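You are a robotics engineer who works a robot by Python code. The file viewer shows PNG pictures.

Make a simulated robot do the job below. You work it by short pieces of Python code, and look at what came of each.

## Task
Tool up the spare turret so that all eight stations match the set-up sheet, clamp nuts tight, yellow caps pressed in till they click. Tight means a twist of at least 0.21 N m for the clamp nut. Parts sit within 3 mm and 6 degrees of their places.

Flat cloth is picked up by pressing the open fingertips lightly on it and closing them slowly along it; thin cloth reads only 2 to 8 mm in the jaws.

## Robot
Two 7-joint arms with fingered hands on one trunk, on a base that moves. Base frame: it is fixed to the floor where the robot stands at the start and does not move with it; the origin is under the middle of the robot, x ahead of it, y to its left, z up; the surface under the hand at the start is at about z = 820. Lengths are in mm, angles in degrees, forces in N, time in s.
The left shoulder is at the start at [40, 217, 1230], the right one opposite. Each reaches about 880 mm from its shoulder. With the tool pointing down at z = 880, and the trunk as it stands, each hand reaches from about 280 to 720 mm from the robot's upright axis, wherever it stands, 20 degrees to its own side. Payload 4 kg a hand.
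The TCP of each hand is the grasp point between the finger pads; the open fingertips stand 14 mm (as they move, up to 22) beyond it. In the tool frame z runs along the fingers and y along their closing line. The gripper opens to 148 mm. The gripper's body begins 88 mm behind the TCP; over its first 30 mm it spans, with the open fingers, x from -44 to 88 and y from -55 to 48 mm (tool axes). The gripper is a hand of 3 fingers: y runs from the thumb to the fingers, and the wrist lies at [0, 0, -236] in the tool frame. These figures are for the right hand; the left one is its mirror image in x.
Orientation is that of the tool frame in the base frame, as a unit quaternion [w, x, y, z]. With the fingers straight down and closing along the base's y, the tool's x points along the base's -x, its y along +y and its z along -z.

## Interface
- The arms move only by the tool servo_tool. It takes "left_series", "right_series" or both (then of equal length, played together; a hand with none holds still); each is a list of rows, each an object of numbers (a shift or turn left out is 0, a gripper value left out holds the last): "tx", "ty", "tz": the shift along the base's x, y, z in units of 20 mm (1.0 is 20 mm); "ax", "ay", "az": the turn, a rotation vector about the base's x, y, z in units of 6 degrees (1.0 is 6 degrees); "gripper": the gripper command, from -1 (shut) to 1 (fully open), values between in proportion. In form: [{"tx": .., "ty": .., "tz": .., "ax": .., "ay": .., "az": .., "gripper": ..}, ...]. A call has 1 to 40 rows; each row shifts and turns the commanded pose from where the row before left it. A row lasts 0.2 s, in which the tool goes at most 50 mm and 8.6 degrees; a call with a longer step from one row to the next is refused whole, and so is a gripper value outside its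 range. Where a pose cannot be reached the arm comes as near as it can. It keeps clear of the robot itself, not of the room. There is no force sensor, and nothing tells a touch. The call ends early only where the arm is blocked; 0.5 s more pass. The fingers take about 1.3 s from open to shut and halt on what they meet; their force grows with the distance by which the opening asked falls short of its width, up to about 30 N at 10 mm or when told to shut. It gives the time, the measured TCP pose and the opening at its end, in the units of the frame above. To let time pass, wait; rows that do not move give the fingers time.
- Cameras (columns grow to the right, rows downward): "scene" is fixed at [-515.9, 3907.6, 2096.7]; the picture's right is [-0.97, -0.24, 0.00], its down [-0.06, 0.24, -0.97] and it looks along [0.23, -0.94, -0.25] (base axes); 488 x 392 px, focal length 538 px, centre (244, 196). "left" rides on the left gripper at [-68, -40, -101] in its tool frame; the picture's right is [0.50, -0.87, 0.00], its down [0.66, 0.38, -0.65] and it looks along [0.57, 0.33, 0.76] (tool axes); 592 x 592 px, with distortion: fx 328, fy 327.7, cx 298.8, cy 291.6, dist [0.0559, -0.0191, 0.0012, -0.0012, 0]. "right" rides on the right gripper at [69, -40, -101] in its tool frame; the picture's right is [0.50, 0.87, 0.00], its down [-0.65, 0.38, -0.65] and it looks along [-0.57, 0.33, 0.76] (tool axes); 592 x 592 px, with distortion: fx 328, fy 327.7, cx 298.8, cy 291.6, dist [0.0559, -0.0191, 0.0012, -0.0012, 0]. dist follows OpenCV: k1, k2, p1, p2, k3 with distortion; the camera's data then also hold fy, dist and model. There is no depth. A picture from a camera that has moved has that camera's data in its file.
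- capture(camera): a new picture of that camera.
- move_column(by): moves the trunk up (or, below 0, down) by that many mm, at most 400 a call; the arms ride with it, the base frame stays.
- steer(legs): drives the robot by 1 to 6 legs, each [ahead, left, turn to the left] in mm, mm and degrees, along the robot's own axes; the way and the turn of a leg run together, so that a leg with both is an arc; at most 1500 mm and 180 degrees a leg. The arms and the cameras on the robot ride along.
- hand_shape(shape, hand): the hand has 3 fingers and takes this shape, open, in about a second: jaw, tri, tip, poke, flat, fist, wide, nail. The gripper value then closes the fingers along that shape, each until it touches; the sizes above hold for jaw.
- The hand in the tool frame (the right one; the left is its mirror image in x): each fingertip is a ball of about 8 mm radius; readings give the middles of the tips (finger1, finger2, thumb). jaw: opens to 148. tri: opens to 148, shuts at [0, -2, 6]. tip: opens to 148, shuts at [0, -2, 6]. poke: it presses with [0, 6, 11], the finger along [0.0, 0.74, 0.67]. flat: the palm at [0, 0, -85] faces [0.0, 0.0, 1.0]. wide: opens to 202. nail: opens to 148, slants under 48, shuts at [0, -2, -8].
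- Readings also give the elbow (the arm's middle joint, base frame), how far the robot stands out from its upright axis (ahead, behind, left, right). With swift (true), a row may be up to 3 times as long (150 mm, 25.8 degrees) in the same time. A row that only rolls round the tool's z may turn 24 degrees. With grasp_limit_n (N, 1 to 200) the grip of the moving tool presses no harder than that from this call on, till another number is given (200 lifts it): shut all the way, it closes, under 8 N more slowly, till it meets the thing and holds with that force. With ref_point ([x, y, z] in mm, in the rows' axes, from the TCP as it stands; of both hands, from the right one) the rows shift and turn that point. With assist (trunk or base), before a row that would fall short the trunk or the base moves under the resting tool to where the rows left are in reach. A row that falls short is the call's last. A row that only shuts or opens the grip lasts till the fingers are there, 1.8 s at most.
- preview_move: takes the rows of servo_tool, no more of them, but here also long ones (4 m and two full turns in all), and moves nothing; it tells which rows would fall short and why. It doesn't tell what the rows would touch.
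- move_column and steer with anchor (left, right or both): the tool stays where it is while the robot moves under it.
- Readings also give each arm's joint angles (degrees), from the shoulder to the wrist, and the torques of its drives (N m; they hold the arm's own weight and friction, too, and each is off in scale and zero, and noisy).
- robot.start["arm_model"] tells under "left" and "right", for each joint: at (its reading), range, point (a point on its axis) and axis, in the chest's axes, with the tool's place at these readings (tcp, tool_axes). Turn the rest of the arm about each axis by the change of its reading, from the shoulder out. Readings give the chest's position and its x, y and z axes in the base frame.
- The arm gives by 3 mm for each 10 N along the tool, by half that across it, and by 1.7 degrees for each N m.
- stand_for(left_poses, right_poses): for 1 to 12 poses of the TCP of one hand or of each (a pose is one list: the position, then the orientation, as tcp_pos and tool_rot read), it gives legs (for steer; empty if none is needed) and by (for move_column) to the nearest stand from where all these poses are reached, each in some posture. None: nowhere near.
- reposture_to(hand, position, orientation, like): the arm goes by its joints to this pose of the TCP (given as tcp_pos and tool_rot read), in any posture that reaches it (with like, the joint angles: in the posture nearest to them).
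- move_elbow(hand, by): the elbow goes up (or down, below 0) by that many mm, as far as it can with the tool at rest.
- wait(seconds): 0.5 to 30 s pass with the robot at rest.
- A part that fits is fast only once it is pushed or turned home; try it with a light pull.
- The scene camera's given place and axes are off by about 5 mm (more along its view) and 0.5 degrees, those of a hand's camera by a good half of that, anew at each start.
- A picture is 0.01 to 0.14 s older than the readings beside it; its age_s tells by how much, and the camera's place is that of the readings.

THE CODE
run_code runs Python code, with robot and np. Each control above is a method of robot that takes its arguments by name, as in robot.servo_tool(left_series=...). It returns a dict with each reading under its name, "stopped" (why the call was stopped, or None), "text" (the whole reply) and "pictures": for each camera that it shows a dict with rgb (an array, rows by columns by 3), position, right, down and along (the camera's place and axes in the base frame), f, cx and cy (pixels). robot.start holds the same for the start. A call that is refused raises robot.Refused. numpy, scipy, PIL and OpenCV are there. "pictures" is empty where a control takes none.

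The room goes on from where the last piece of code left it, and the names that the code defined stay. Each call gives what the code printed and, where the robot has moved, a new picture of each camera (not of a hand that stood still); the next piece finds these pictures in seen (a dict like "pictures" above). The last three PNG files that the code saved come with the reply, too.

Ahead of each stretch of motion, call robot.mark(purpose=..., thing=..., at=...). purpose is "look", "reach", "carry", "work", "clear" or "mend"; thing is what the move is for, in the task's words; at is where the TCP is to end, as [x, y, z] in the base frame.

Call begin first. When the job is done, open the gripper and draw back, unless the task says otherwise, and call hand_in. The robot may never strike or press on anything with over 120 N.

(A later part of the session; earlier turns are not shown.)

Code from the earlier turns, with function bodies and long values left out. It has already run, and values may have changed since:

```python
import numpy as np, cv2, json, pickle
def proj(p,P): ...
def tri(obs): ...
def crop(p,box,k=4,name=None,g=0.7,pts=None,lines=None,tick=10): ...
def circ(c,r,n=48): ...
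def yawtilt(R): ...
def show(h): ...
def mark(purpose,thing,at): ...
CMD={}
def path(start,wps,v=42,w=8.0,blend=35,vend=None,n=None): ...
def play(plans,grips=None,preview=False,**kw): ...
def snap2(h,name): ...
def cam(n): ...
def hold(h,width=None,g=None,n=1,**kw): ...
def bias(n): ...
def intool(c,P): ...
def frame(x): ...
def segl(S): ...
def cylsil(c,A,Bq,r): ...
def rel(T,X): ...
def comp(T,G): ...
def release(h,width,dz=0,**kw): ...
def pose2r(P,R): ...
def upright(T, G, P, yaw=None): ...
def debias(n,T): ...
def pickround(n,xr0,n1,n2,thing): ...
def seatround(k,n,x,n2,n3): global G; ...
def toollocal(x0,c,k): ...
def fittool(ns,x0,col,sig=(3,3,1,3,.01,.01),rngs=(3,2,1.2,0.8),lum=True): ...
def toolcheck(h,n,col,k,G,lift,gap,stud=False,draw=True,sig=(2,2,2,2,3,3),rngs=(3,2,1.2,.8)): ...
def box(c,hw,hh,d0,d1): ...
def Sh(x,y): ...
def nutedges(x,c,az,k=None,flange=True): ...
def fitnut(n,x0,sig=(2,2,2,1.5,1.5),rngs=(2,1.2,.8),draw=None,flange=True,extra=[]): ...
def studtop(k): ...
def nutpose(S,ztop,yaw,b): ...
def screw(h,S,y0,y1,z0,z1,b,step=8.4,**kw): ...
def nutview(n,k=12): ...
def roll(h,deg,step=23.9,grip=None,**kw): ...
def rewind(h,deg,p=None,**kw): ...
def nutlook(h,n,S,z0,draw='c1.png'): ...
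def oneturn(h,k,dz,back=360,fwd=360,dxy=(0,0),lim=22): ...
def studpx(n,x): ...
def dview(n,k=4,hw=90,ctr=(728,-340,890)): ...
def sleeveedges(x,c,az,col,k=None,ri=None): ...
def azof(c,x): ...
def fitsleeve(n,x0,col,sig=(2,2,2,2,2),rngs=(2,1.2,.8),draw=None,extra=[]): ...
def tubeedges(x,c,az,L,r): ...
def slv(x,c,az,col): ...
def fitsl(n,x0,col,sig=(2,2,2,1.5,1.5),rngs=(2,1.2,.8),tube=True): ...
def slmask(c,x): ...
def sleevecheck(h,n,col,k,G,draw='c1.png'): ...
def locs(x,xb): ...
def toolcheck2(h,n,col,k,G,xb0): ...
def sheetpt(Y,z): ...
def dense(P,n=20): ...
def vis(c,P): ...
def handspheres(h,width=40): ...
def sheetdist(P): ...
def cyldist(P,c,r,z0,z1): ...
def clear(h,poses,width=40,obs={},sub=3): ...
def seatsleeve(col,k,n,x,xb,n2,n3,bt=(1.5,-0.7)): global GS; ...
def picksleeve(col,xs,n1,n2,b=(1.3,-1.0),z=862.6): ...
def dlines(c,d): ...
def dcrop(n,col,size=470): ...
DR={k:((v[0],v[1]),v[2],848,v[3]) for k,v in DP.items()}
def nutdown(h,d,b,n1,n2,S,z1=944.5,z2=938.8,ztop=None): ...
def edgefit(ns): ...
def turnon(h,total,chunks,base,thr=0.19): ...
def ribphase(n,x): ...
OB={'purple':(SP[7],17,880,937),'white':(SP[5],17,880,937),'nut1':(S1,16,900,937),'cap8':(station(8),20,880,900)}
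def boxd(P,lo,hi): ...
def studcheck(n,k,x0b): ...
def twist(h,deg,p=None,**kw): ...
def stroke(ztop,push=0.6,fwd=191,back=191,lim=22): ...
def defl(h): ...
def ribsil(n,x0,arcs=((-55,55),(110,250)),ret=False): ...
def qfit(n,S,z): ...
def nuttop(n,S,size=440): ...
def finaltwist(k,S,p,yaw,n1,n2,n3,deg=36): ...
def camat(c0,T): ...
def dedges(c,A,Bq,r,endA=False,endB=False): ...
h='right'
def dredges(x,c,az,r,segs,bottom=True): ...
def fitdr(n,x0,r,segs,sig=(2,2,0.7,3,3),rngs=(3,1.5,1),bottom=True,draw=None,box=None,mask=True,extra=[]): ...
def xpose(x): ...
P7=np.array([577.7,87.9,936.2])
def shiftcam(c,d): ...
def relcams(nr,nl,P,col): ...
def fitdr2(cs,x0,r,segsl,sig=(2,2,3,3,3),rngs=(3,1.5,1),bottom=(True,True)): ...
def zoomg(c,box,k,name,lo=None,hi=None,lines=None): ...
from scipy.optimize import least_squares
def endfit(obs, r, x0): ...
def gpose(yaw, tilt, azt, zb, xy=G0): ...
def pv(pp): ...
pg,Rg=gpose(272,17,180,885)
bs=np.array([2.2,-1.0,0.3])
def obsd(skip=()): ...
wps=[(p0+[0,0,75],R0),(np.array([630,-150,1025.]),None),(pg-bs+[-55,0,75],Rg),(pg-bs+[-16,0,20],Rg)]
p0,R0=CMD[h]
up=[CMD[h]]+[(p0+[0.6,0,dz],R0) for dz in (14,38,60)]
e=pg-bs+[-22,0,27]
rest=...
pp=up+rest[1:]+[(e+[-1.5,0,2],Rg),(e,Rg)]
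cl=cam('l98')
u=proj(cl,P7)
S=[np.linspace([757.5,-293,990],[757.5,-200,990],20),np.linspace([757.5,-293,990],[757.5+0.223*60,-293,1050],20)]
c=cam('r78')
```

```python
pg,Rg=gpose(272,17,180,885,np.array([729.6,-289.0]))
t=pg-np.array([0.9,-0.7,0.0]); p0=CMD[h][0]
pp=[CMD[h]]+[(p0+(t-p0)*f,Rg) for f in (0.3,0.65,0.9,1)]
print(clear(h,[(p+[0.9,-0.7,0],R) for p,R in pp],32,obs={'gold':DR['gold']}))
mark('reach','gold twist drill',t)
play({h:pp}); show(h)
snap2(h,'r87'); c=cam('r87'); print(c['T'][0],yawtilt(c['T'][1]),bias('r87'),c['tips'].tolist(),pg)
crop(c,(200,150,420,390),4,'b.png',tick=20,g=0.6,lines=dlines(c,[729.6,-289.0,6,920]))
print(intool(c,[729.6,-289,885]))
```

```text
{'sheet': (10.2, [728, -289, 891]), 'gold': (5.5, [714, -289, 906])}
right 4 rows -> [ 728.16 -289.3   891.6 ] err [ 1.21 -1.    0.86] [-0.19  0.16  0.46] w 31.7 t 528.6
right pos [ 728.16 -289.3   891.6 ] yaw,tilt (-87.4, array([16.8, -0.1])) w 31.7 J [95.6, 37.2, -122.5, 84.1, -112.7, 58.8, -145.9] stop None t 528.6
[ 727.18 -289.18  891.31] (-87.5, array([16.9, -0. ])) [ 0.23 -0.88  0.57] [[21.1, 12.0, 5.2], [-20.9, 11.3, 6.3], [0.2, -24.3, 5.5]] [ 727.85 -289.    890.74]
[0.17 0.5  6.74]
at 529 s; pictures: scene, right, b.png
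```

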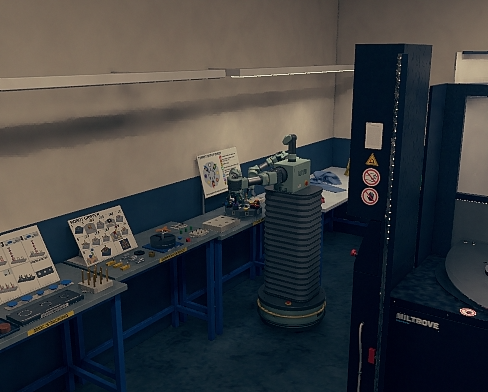

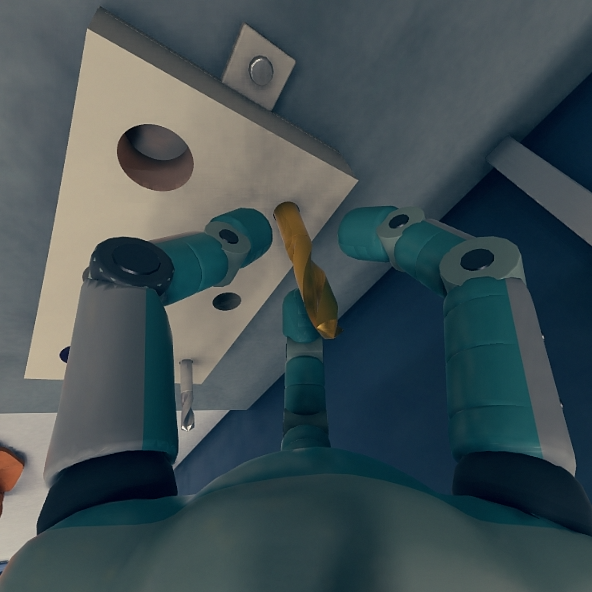

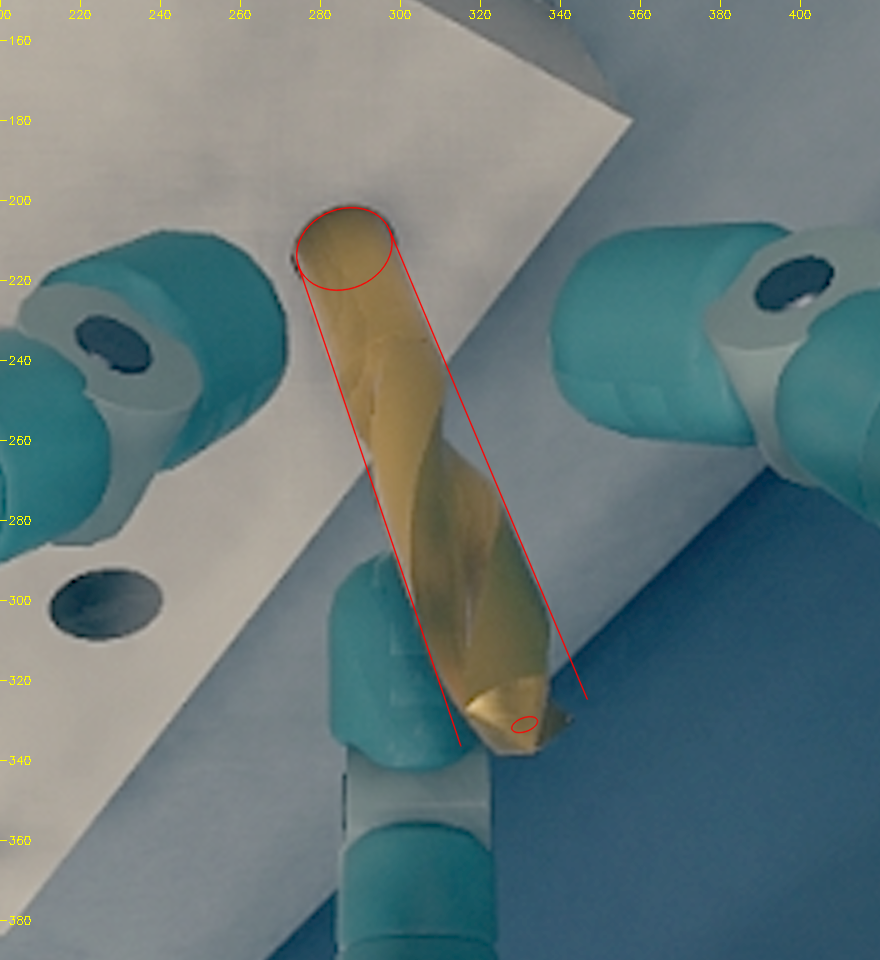

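```python
mark('reach','gold twist drill',CMD[h][0])
hold(h,g=-1,grasp_limit_n=10)
show(h)
snap2(h,'r88'); c=cam('r88'); print(c['T'][0],yawtilt(c['T'][1]),bias('r88'))
crop(c,(200,150,420,390),4,'b.png',tick=20,g=0.6,lines=dlines(c,[729.6,-289.0,6,920]))
```

```text
right grip -> 6.9 [[10.1, 5.7, 6.2], [-9.9, 6.5, 5.7], [-0.4, -9.8, 5.9]] None t 530.6
right pos [ 727.37 -287.99  891.6 ] yaw,tilt (-87.4, array([16.8, -0.1])) w 6.9 J [95.6, 37.0, -122.5, 84.1, -112.8, 58.8, -145.8] stop None t 530.6
[ 727.42 -288.3   890.71] (-87.5, array([16.9, -0.1])) [ 0.47 -0.   -0.03]
at 531 s; pictures: scene, right, b.png
```

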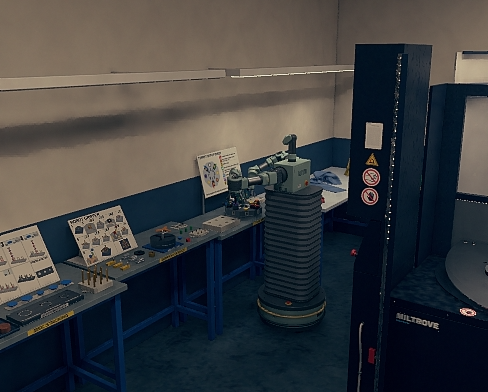

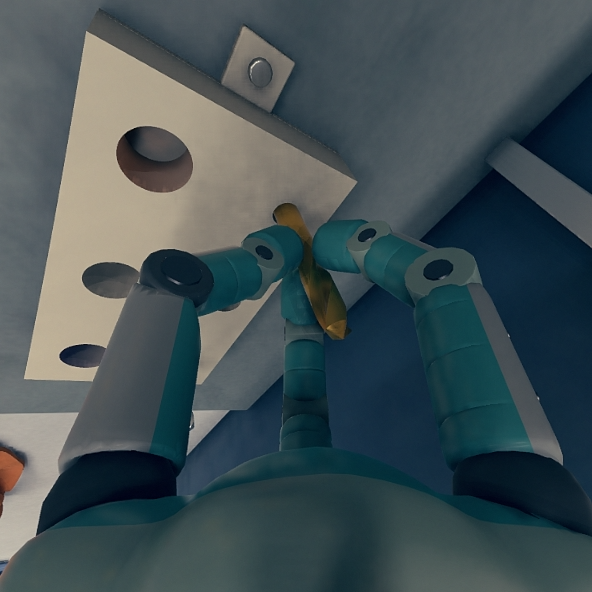

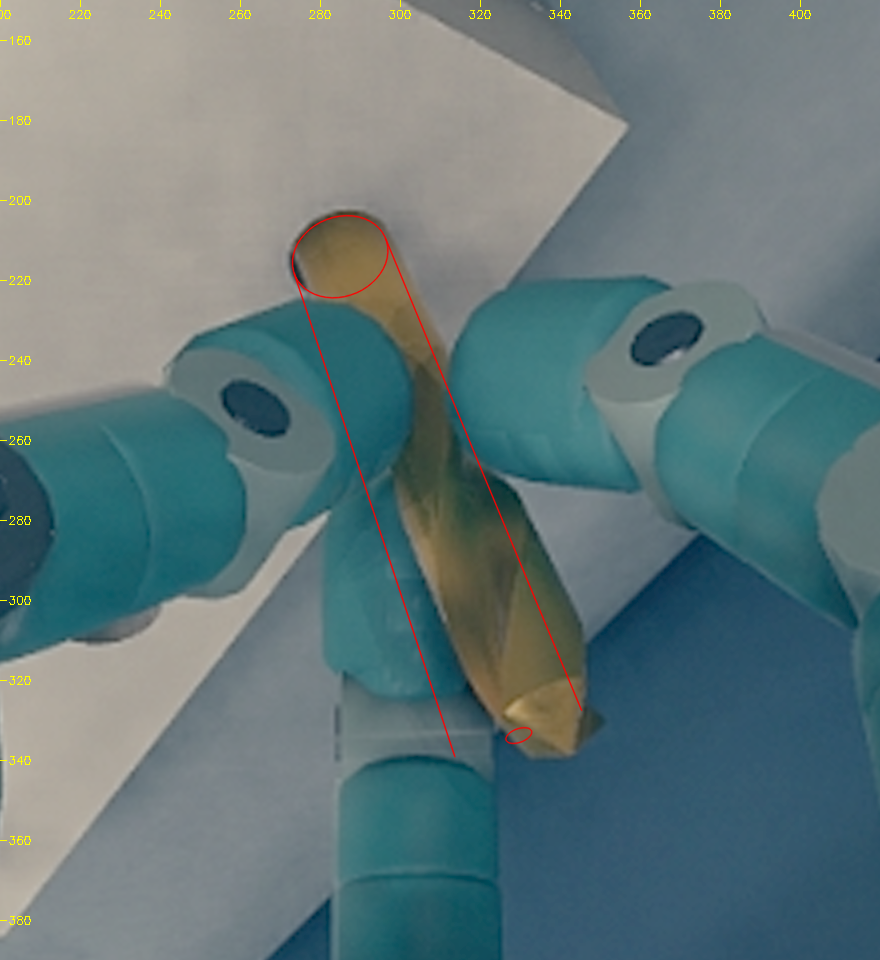

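```python
p0=CMD[h][0].copy()
wp=[p0+[-1.2,-0.6,3],p0+[-1.6,-0.8,11],p0+[-1.6,-0.8,20],p0+[-1.6,-0.8,29],p0+[-4,-0.8,35],p0+[-14,0,43],p0+[-22,2,50]]
pp=[CMD[h]]+[(p,CMD[h][1]) for p in wp]
print(clear(h,[(p+[1,0,0.5],R) for p,R in pp],8))
mark('carry','gold twist drill',wp[-1])
play({h:pp}); show(h)
snap2(h,'r89'); c=cam('r89'); print(c['T'][0],yawtilt(c['T'][1]),bias('r89'),c['tips'].tolist())
crop(c,(230,160,390,380),5,'b.png',tick=20,g=0.6)
```

```text
{'sheet': (10.1, [728, -288, 891])}
right 7 rows -> [ 708.02 -286.31  941.2 ] err [ 3.08 -0.01  0.46] [-0.26  0.07  0.45] w 6.9 t 532.6
right pos [ 708.02 -286.31  941.2 ] yaw,tilt (-87.4, array([16.9, -0.1])) w 6.9 J [102.6, 40.2, -123.1, 92.7, -113.6, 63.8, -144.1] stop None t 532.6
[ 706.46 -286.87  941.25] (-87.4, array([16.9, -0.1])) [ 1.51 -0.57  0.51] [[10.1, 5.7, 6.2], [-9.9, 6.5, 5.7], [-0.4, -9.8, 5.9]]
at 533 s; pictures: scene, right, b.png
```

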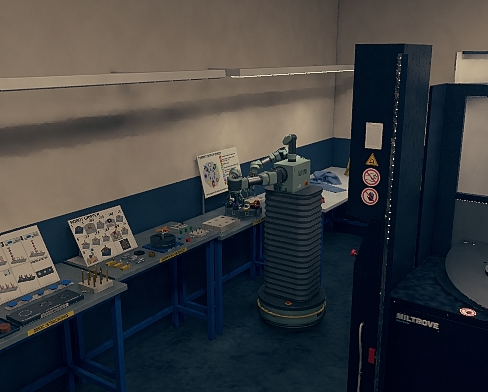

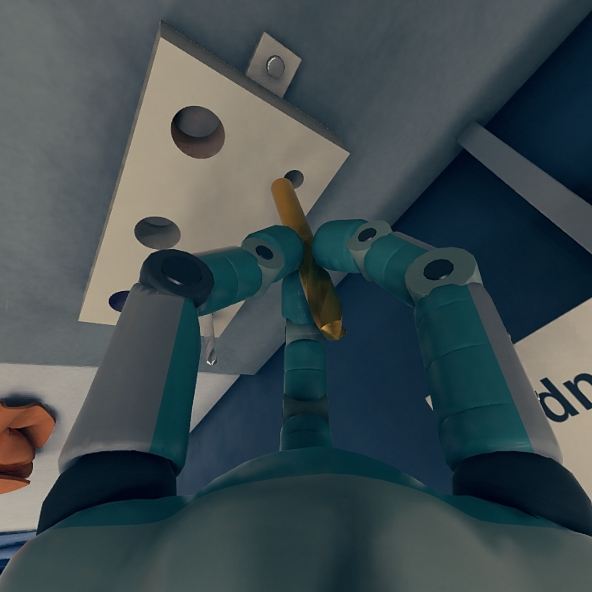

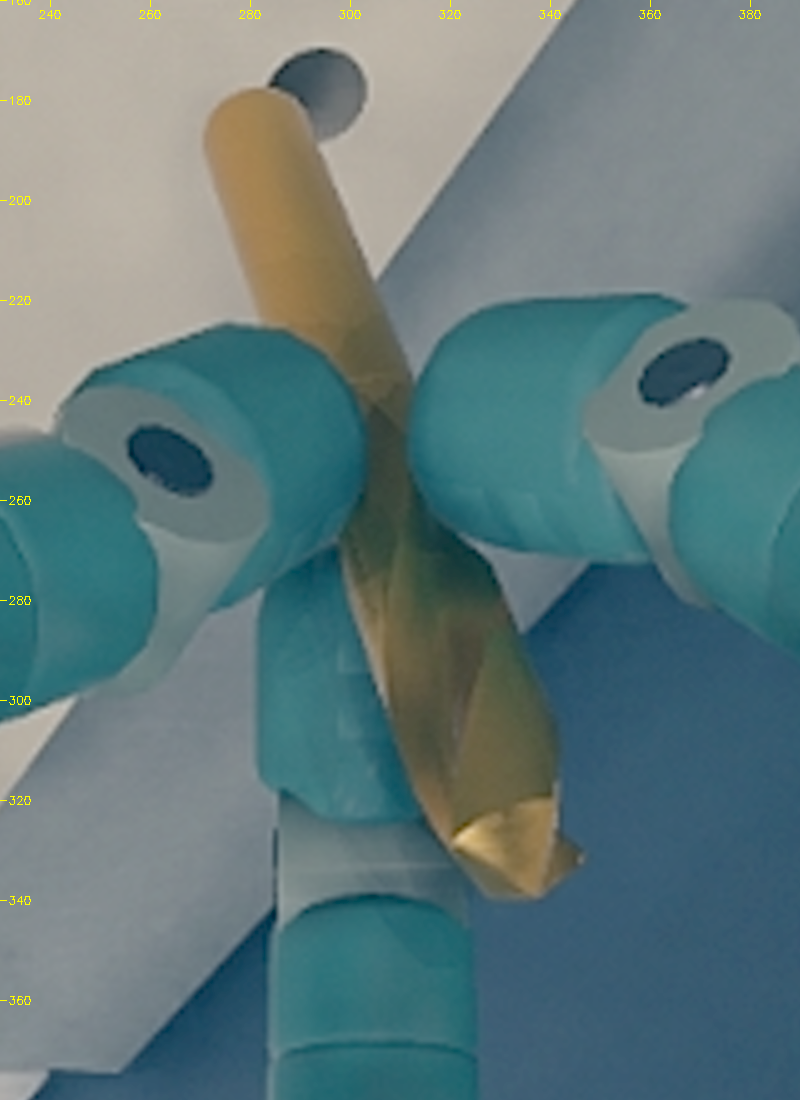

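```python
c=cam('r87'); zoomg(c,(310,312,352,346),20,'a.png',lines=[np.linspace([729.6,-289,914],[729.6,-289,922],5),circ([729.6,-289,916],6)])
c=cam('r89'); zoomg(c,(312,312,354,346),20,'b.png')
x89=fitdr('r89',[709,-287,874.5,0,0],6,[(1,38)],sig=(3,3,1,3,3),rngs=(5,2,1),draw='c.png')
```

```text
r89 drill [ 712.59 -286.83  873.48    2.41    1.74] {'n': 76, 'tot': 85, 'inl': 0.97, 'rms': 0.22, 'sd': array([0.43, 0.35, 0.76, 1.32, 1.64])} tool [  0.72 -13.85  66.62] at grip [-2.75  5.46  9.1 ]
at 533 s; pictures: a.png, b.png, c.png
```

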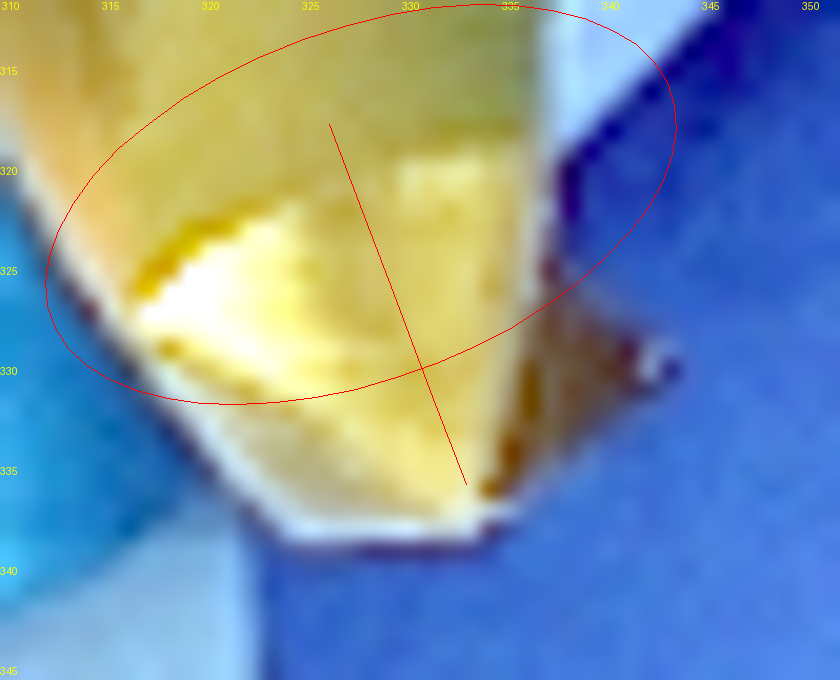

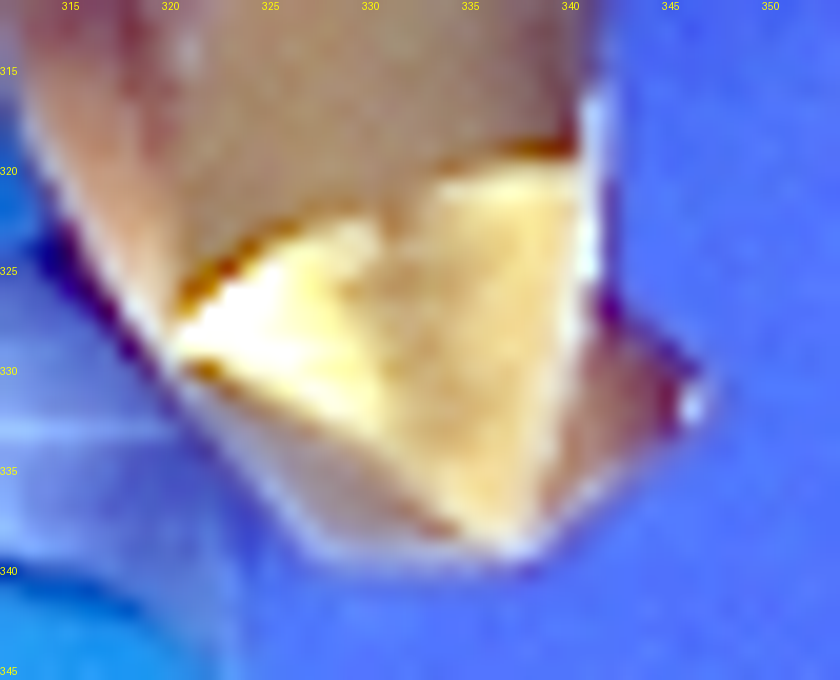

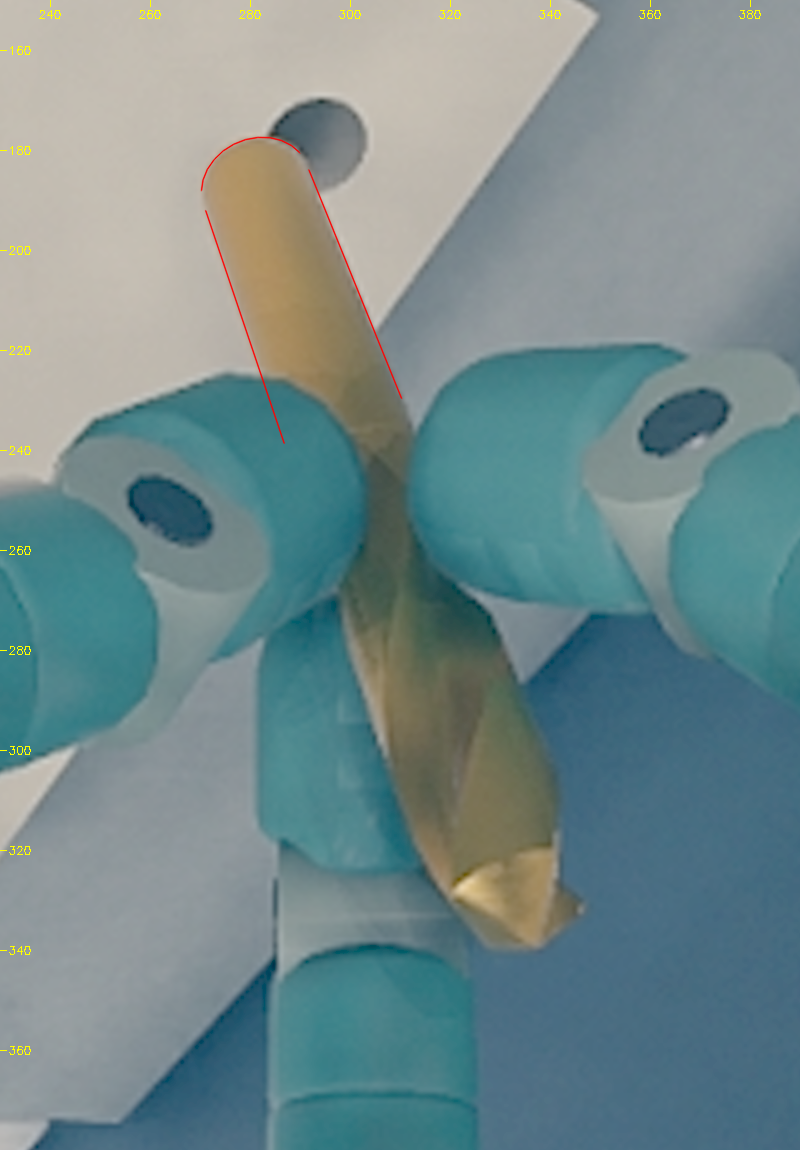

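```python
from skimage import measure
```

```text
Traceback (most recent call last):
  File "code207", line 1, in <module>
    from skimage import measure
ModuleNotFoundError: No module named 'skimage'
at 533 s; pictures: none, as the robot has not moved
```

```python
def outline(c,box,w,level,k=6):
    x0,y0,x1,y1=box; a=c['rgb'][y0:y1,x0:x1].astype(np.float32)@np.array(w,np.float32)
    b=cv2.resize(a,None,fx=k,fy=k,interpolation=cv2.INTER_LINEAR)
    cs,_=cv2.findContours((b>level).astype(np.uint8),cv2.RETR_EXTERNAL,cv2.CHAIN_APPROX_NONE); q=max(cs,key=len)[:,0,:].astype(float)
    q=q[(q[:,0]>0)&(q[:,1]>0)&(q[:,0]<b.shape[1]-1)&(q[:,1]<b.shape[0]-1)]
    return (q[::4]+0.5)/k-0.5+[x0,y0],a
def hullres(c,T,r,z0,z1,pts):
    u=np.vstack([proj(c,T(circ((0,0,z0+0.5),r,90))),proj(c,T(circ((0,0,z0),r-0.5,90))),proj(c,T(circ((0,0,z1),r,90)))])
    from scipy.spatial import ConvexHull
    H=ConvexHull(u).equations
    return (pts@H[:,:2].T+H[:,2]).max(1)
c=cam('r89'); print(c['rgb'][200,288],c['rgb'][200,270],c['rgb'][200,305],c['rgb'][185,275],c['rgb'][210,298])
pts,a=outline(c,(262,170,315,222),(1,0,-1),(a0:=42))
def fitg(c,pts,apex,x0,Lg=98.7,hg=61.0,gp=(0.3,1.8,6.3),sg=(1,1,1.5),r0=5.9):
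    def res(x):
        T=frame([x[0],x[1],x[2],0,x[3],x[4]])
        o=[hullres(c,T,x[5],0,60,pts)/0.3/np.sqrt(len(pts)/12),(proj(c,T((0,0,Lg)))-apex)/0.5,(intool(c,T((0,0,hg)))-gp)/sg,[(x[5]-r0)/0.15]]
        return np.concatenate([np.ravel(v) for v in o])
    s=least_squares(res,np.r_[x0,r0],loss='soft_l1',x_scale=1,diff_step=None); x=s.x; T=frame([x[0],x[1],x[2],0,x[3],x[4]])
    print(np.round(x,2),'cost',round(s.cost,2),'grip',intool(c,T((0,0,hg))),'sd',np.round(np.sqrt(np.diag(np.linalg.inv(s.jac.T@s.jac))),2),'apex',proj(c,T((0,0,Lg)))-apex)
    return x
x89=fitg(c,pts,np.array([337.3,338.8]),[710,-287,874.5,0,0])
c7=cam('r87'); print(proj(c7,np.array([729.6,-289,922.7])))
T=frame([*x89[:3],0,*x89[3:5]])
crop(c,(230,160,390,380),5,'b.png',tick=20,g=0.6,lines=segl(cylsil(c,T((0,0,0)),T((0,0,95)),x89[5]))+[T(circ((0,0,0),x89[5]))])
```

```text
[100  73  36] [141 132 119] [143 135 121] [126  88  44] [76 62 36]
[ 711.07 -286.25  873.62    1.17   -1.27    4.84] cost 51.15 grip [-0.67  1.15  7.31] sd [0.54 0.44 1.04 0.53 0.62 0.07] apex [-6.82  0.27]
[333.43 337.35]
at 533 s; pictures: b.png
```

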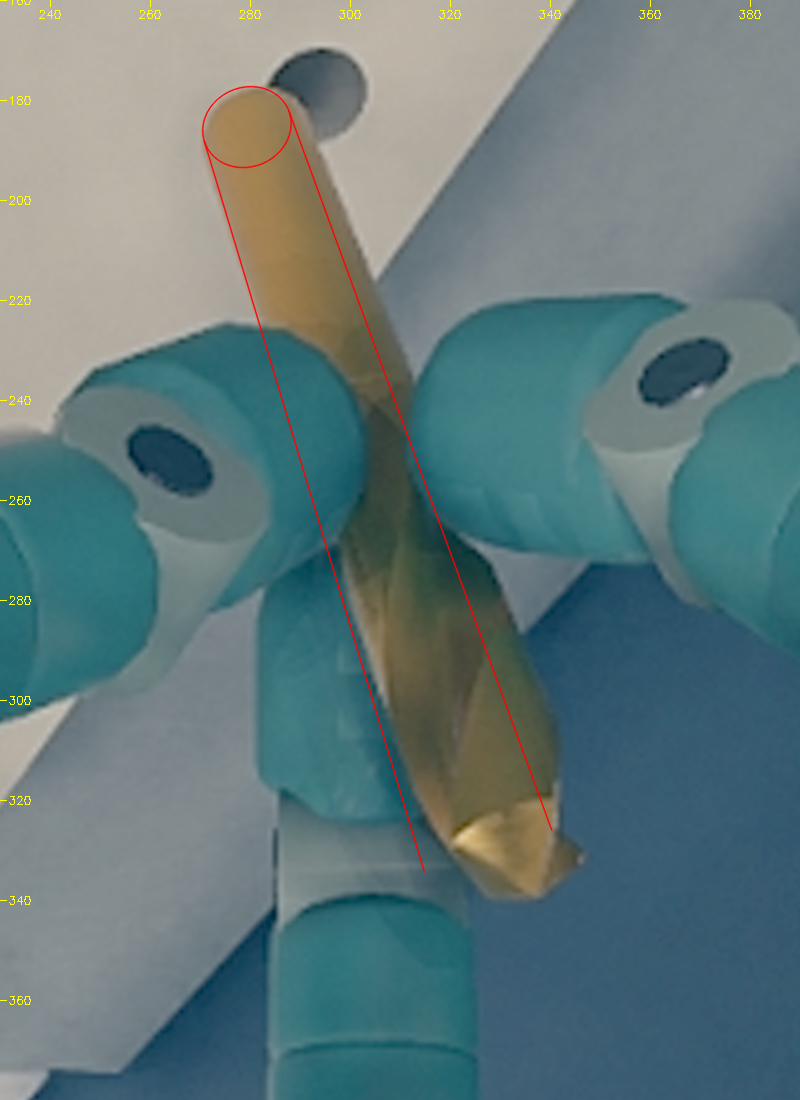

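```python
pts,a=outline(c,(262,170,305,214),(0,0,-1),-95)
pts=pts[~((pts[:,0]>282.5)&(pts[:,1]<190))]
print(len(pts))
x89=fitg(c,pts,np.array([337.3,338.8]),[711,-287,874.5,0,0])
T=frame([*x89[:3],0,*x89[3:5]])
crop(c,(230,160,390,380),5,'b.png',tick=20,g=0.6,lines=segl(cylsil(c,T((0,0,0)),T((0,0,95)),x89[5]))+[T(circ((0,0,0),x89[5]))])
print(intool(c,x89[:3]))
# expected if nothing had slipped since the open picture
c7=cam('r87'); print(intool(c7,[729.6,-289,824]),intool(c7,[729.6,-289,885]))
```

```text
98
[ 711.68 -286.11  874.86   -0.04   -1.11    5.88] cost 0.86 grip [0.71 2.32 6.34] sd [0.39 0.32 0.77 0.37 0.42 0.06] apex [-0.04  0.  ]
[  1.45 -14.29  65.03]
[  0.95 -17.18  65.12] [0.17 0.5  6.74]
at 533 s; pictures: b.png
```

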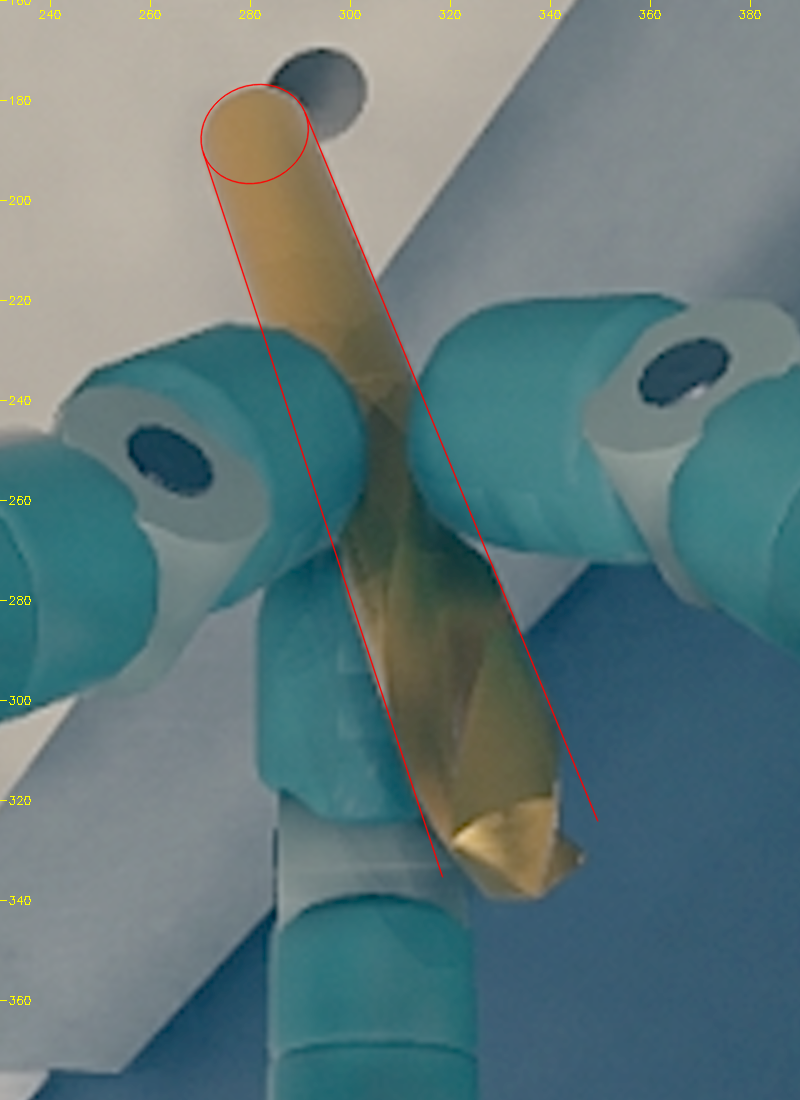

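```python
Gg=rel(c['T'],xpose(x89))
P5=np.array([689.8,-23.7,936.5])
Tt=upright(c['T'],Gg,P5+[0,0,6]); Tc=debias('r89',Tt); print(Tt[0],yawtilt(Tt[1]),Tc[0],yawtilt(Tc[1]))
e=Tt[0]-np.array([1.6,0.2,0.7]); Re=Tc[1]
DR.pop('gold',None)
pp=path(CMD[h],[(np.array([684,-245,1010.]),None),(np.array([682,-150,1026.]),None),(e+[0,-34,17],Re)],v=40,blend=30)
pp+=[(e+[0,-10,13],Re),(e+[0,-1.5,7],Re),(e+[0,0,2],Re),(e,Re)]
for p,R in pp: print(np.round(p),np.round(p+R.apply(Gg[0])))
print(clear(h,[(p+[1.6,0,0.7],R) for p,R in pp],8,obs=obsd()))
print(clear(h,[(Tt[0]-[0,0,dz],Tt[1]) for dz in (0,20,46)],8,obs=obsd()))
print(clear(h,[(Tt[0]-[0,0,dz],Tt[1]) for dz in (-10,20,46)],28,obs=obsd()))
print(pv(pp+[(e-[0,0,46],Re)]))
```

```text
[ 685.87  -24.5  1008.98] (-87.5, array([15.8, -0. ])) [ 684.36  -23.94 1008.47] (-87.9, array([15.9,  0. ]))
[ 705. -286.  941.] [ 710. -285.  874.]
[ 701. -278.  955.] [ 706. -277.  888.]
[ 693. -263.  979.] [ 699. -262.  913.]
[ 685. -240. 1006.] [ 691. -239.  940.]
[ 683. -205. 1017.] [ 688. -204.  950.]
[ 682. -168. 1023.] [ 688. -167.  956.]
[ 683. -131. 1026.] [ 688. -130.  959.]
[ 683.  -96. 1026.] [688. -95. 959.]
[ 684.  -72. 1025.] [688. -71. 959.]
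[ 684.  -59. 1025.] [688. -58. 959.]
[ 684.  -35. 1021.] [688. -34. 955.]
[ 684.  -26. 1015.] [688. -25. 949.]
[ 684.  -25. 1010.] [688. -24. 944.]
[ 684.  -25. 1008.] [688. -24. 942.]
{'sheet': (27.0, [707, -286, 941]), 'purple': (131.1, [686, -25, 1009]), 'white': (53.4, [686, -25, 1009]), 'nut1': (160.6, [686, -25, 1009]), 'cap8': (175.0, [686, -25, 1009]), 'nut6': (86.1, [686, -25, 1009]), 'nut4': (71.3, [685, -108, 1026]), 'orange': (145.1, [685, -108, 1026]), 'reamer': (94.1, [686, -25, 1009]), 'silver': (118.5, [707, -286, 941])}
{'sheet': (46.6, [686, -25, 963]), 'purple': (106.0, [686, -25, 963]), 'white': (7.4, [686, -25, 963]), 'nut1': (139.0, [686, -25, 963]), 'cap8': (144.8, [686, -25, 963]), 'nut6': (58.9, [686, -25, 963]), 'nut4': (53.8, [686, -25, 963]), 'orange': (127.5, [686, -25, 963]), 'reamer': (51.9, [686, -25, 963]), 'silver': (362.4, [686, -25, 963])}
{'sheet': (43.9, [686, -25, 963]), 'purple': (105.0, [686, -25, 963]), 'white': (6.0, [686, -25, 963]), 'nut1': (136.4, [686, -25, 963]), 'cap8': (142.8, [686, -25, 963]), 'nut6': (55.7, [686, -25, 963]), 'nut4': (50.9, [686, -25, 963]), 'orange': (125.2, [686, -25, 963]), 'reamer': (51.9, [686, -25, 963]), 'silver': (360.4, [686, -25, 963])}
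14 rows; every row is in reach
right fingertips at the last pose, as now bent (base frame): [[647.0, -250.0, 958.0], [640.0, -270.0, 959.0], [629.0, -256.0, 954.0]]
at 533 s; pictures: scene
```

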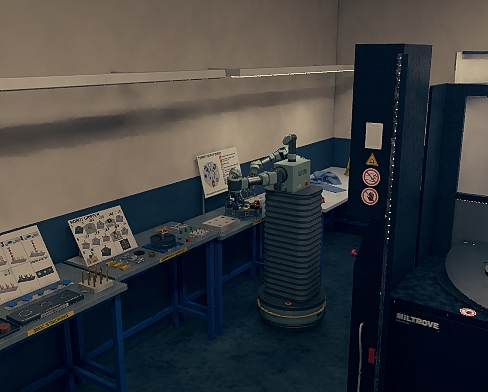

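```python
pp2=pp[:8]+[(e+[-0.3,-37,17],Re),(e+[0,-13,14],Re),(e+[0,-2,8],Re),(e+[0,0,2.5],Re),(e,Re)]
mark('carry','gold twist drill',e)
play({h:pp2}); show(h)
snap2(h,'r90'); snap2('left','l99'); c=cam('r90'); print(c['T'][0],yawtilt(c['T'][1]),bias('r90'),c['tips'].tolist())
X=comp(c['T'],Gg); print(X[0],X[1].apply([0,0,100]))
crop(c,(235,140,365,350),5,'b.png',tick=10,g=0.7,lines=[circ(P5,16.9),circ(X[0],5.9)])
cl=cam('l99'); u=proj(cl,P5)
crop(cl,(u[0]-35,u[1]-30,u[0]+45,u[1]+100),8,'a.png',tick=10,g=0.7)
```

```text
right 12 rows -> [ 685.15  -24.65 1009.3 ] err [0.88 0.05 1.02] [-0.13  0.23  0.41] w 6.5 t 536.0
right pos [ 685.15  -24.65 1009.3 ] yaw,tilt (-87.5, array([15.7,  0. ])) w 6.5 J [107.2, 8.7, -115.6, 86.4, -108.2, 76.2, -126.9] stop None t 536.0
[ 685.15  -25.16 1008.79] (-87.6, array([15.7,  0. ])) [ 0.89 -0.46  0.51] [[10.1, 5.7, 6.2], [-9.9, 6.5, 5.7], [-0.3, -9.2, 5.3]]
[688.98 -24.24 942.31] [  0.16  -0.18 100.  ]
at 536 s; pictures: scene, right, b.png, a.png
```

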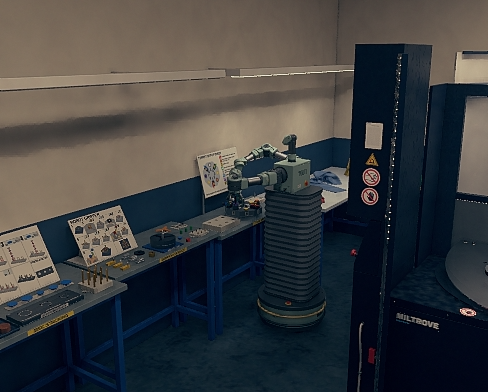

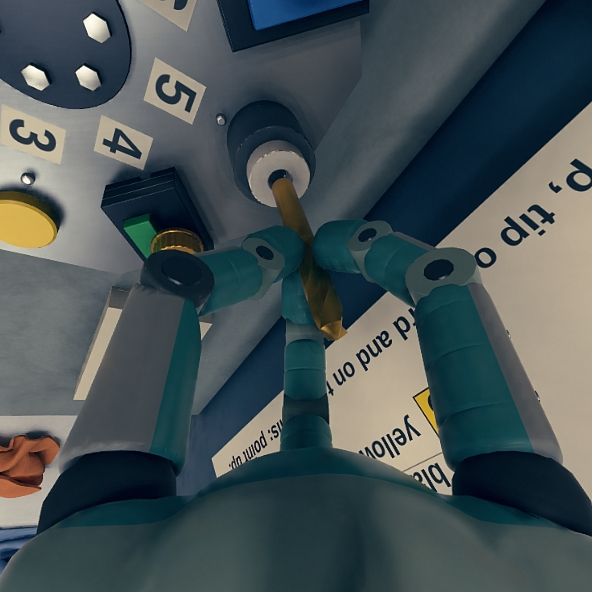

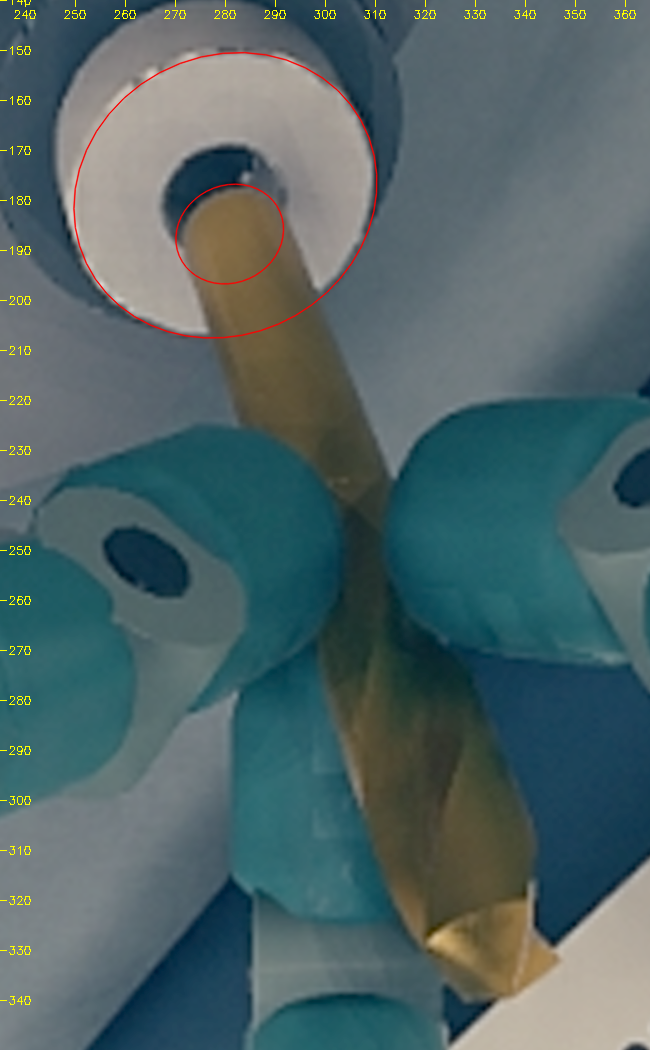

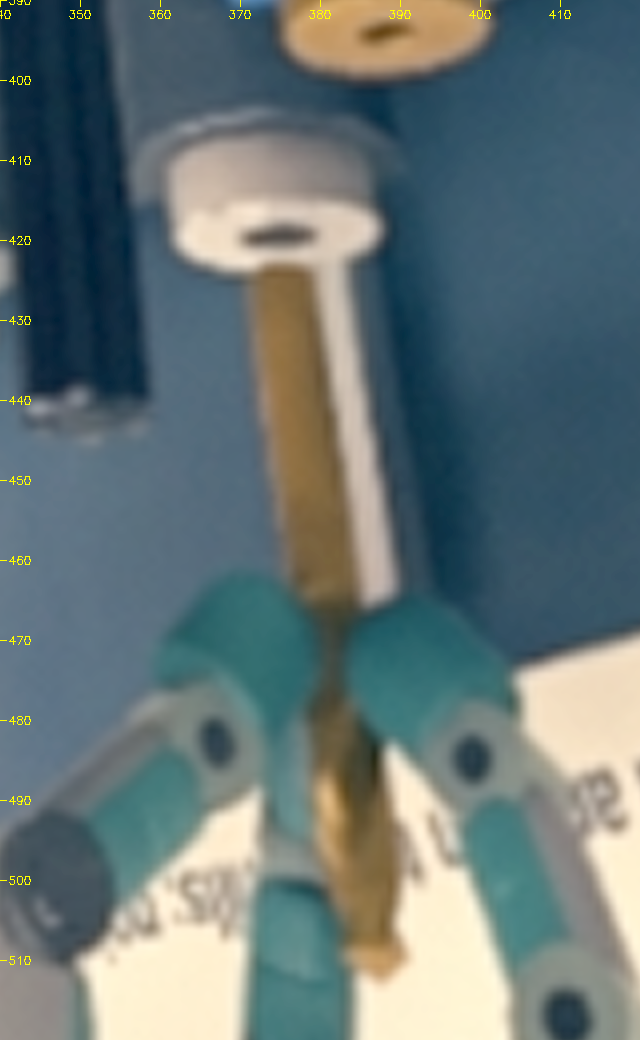

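```python
cr,cl=relcams('r90','l99',P5,'white')
zoomg(cr,(260,160,305,205),18,'b.png',lines=[circ(P5,6.9)])
zoomg(cl,(358,408,394,438),24,'a.png',lines=[circ(P5,6.9),circ(P5,16.9)])
print(azof(cr,P5),azof(cl,P5))
```

```text
r90 sleeve seen off by [-0.66  0.11 -0.36] {'n': 104, 'tot': 157, 'inl': 0.91, 'rms': 0.37, 'sd': array([0.04, 0.04])}
l99 sleeve seen off by [-1.37 -0.5  -1.29] {'n': 113, 'tot': 157, 'inl': 0.98, 'rms': 0.28, 'sd': array([0.13, 0.08])}
139.45871055106892 126.23661618192588
at 536 s; pictures: b.png, a.png
```

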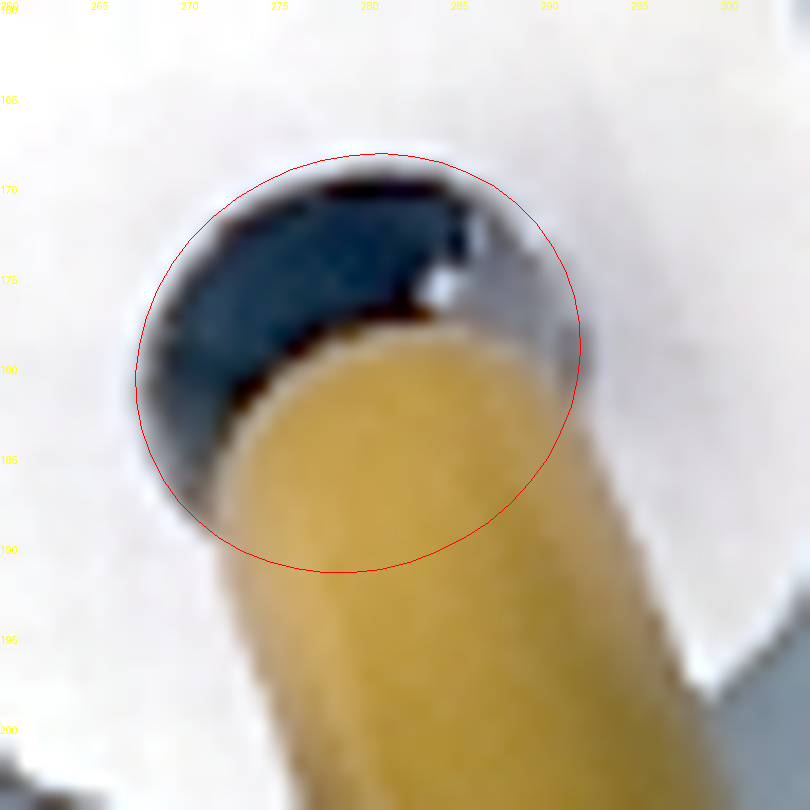

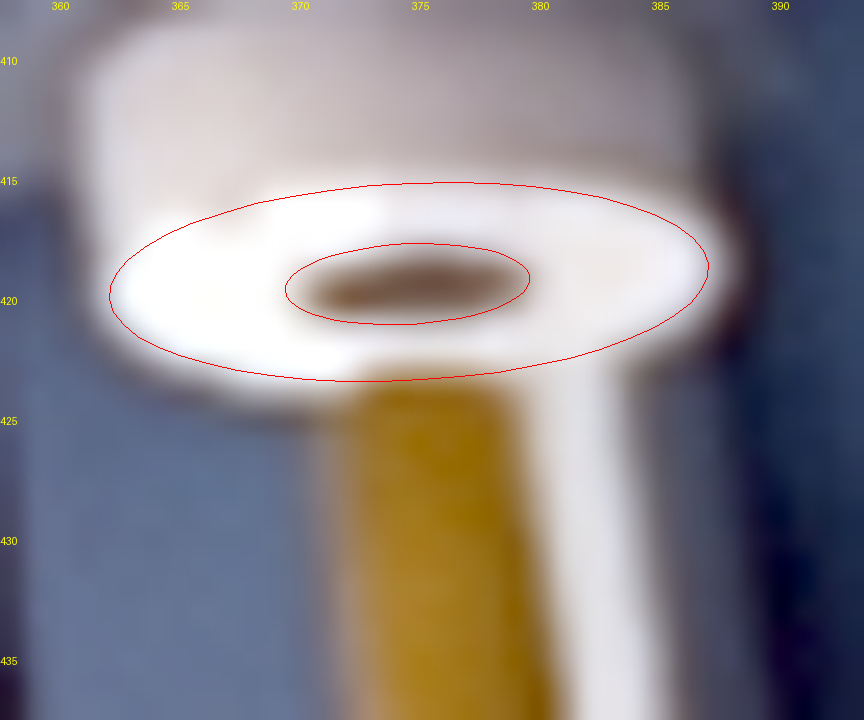

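```python
q=endfit([(cr,281.7,177.2),(cl,374.9,422.3)],5.7,np.array([689.5,-24,942.3]))
b=endfit([(cr,279.6,168.7),(cl,374.6,417.8)],6.7,P5.copy())
print(q-b, intool(cr,q))
print(proj(cl,q+[0,0,98.7]), proj(cr,q+[0,0,98.7]))
print(tri([(cr,(336.8,339.0)),(cl,(387.6,512.3))]))
```

```text
[690.42 -24.52 941.9 ] [-0.08  0.    0.2   0.01]
[689.95 -23.76 936.59] [ 0.02 -0.   -0.05 -0.  ]
[ 0.47 -0.76  5.31] [  1.26 -13.75  65.98]
[387.86 512.07] [337.93 337.22]
(array([ 690.63,  -25.43, 1040.71]), [0.1, 0.0])
at 536 s; pictures: none, as the robot has not moved
```

```python
p0,R0=CMD[h]
wp=[p0+[-0.8,1.1,-2.5],p0+[-0.9,1.2,-6],p0+[-0.9,1.2,-10],p0+[-0.9,1.2,-14]]
mark('carry','gold twist drill',wp[-1])
play({h:[CMD[h]]+[(p,R0) for p in wp]}); show(h)
snap2(h,'r91'); snap2('left','l100'); c=cam('r91'); print(c['T'][0],yawtilt(c['T'][1]),bias('r91'),c['tips'].tolist())
crop(c,(235,140,365,350),5,'b.png',tick=10,g=0.7)
cl=cam('l100'); u=proj(cl,P5)
crop(cl,(u[0]-35,u[1]-30,u[0]+45,u[1]+100),6,'a.png',tick=10,g=0.7)
```

```text
right 4 rows -> [684.42 -23.22 994.1 ] err [ 1.05  0.29 -0.18] [-0.06  0.33  0.42] w 6.5 t 537.1
right pos [684.42 -23.22 994.1 ] yaw,tilt (-87.5, array([15.6,  0.1])) w 6.5 J [105.8, 8.3, -116.2, 86.4, -109.4, 75.1, -125.5] stop None t 537.1
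[684.2  -24.03 994.37] (-87.5, array([15.7,  0. ])) [ 0.83 -0.53  0.09] [[10.1, 5.7, 6.2], [-9.9, 6.5, 5.7], [-0.3, -9.2, 5.3]]
at 537 s; pictures: scene, right, b.png, a.png
```

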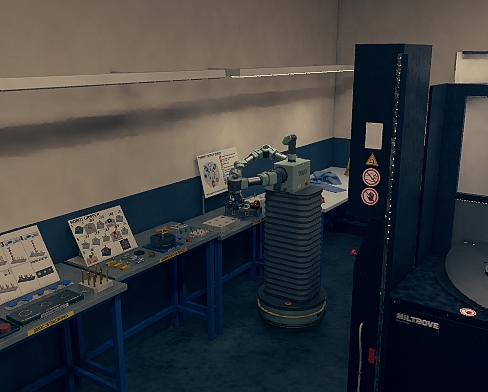

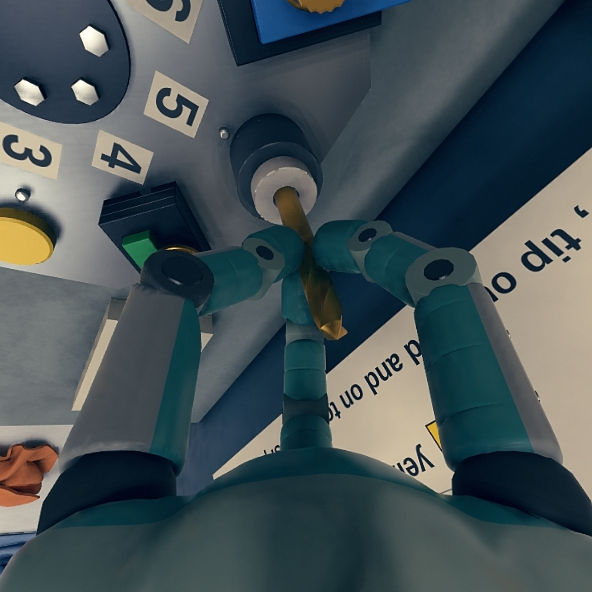

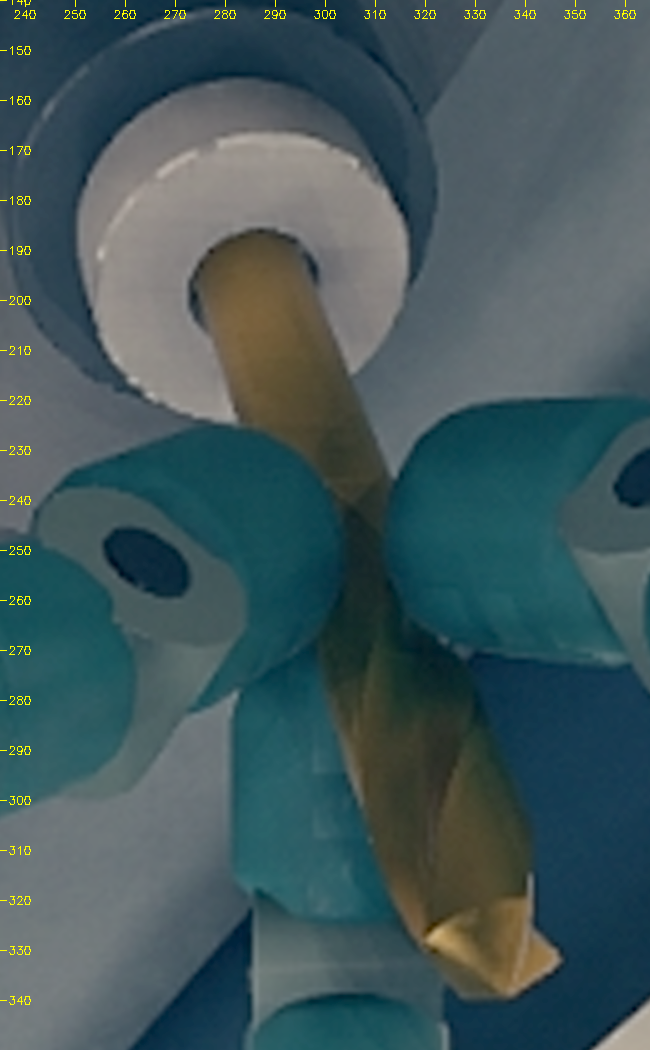

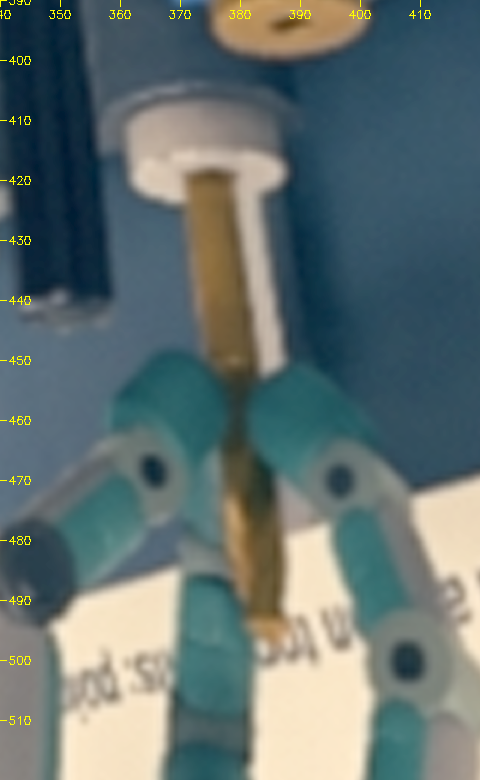

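```python
p0,R0=CMD[h]
wp=[p0+[0,0.1,-8],p0+[0,0.2,-17],p0+[0,0.3,-25],p0+[0,0.3,-30],p0+[0,0.3,-33]]
mark('carry','gold twist drill',wp[-1])
play({h:[CMD[h]]+[(p,R0) for p in wp]}); show(h)
snap2(h,'r92'); snap2('left','l101'); c=cam('r92'); print(c['T'][0],yawtilt(c['T'][1]),bias('r92'),c['tips'].tolist())
crop(c,(235,140,365,350),5,'b.png',tick=10,g=0.7)
cl=cam('l101'); u=proj(cl,P5)
crop(cl,(u[0]-35,u[1]-30,u[0]+45,u[1]+100),6,'a.png',tick=10,g=0.7)
```

```text
right 5 rows -> [683.35 -22.33 962.7 ] err [-0.02  0.88  1.42] [-0.03  0.17  0.42] w 5.7 t 538.4
right pos [683.35 -22.33 962.7 ] yaw,tilt (-87.5, array([15.7,  0.1])) w 5.7 J [102.7, 7.8, -117.5, 86.2, -111.8, 72.8, -123.0] stop None t 538.4
[683.75 -23.23 962.34] (-87.6, array([15.7,  0.1])) [ 0.38 -0.03  1.06] [[10.4, 6.9, 5.8], [-9.9, 6.5, 5.7], [-0.3, -9.2, 5.3]]
at 538 s; pictures: scene, right, b.png, a.png
```

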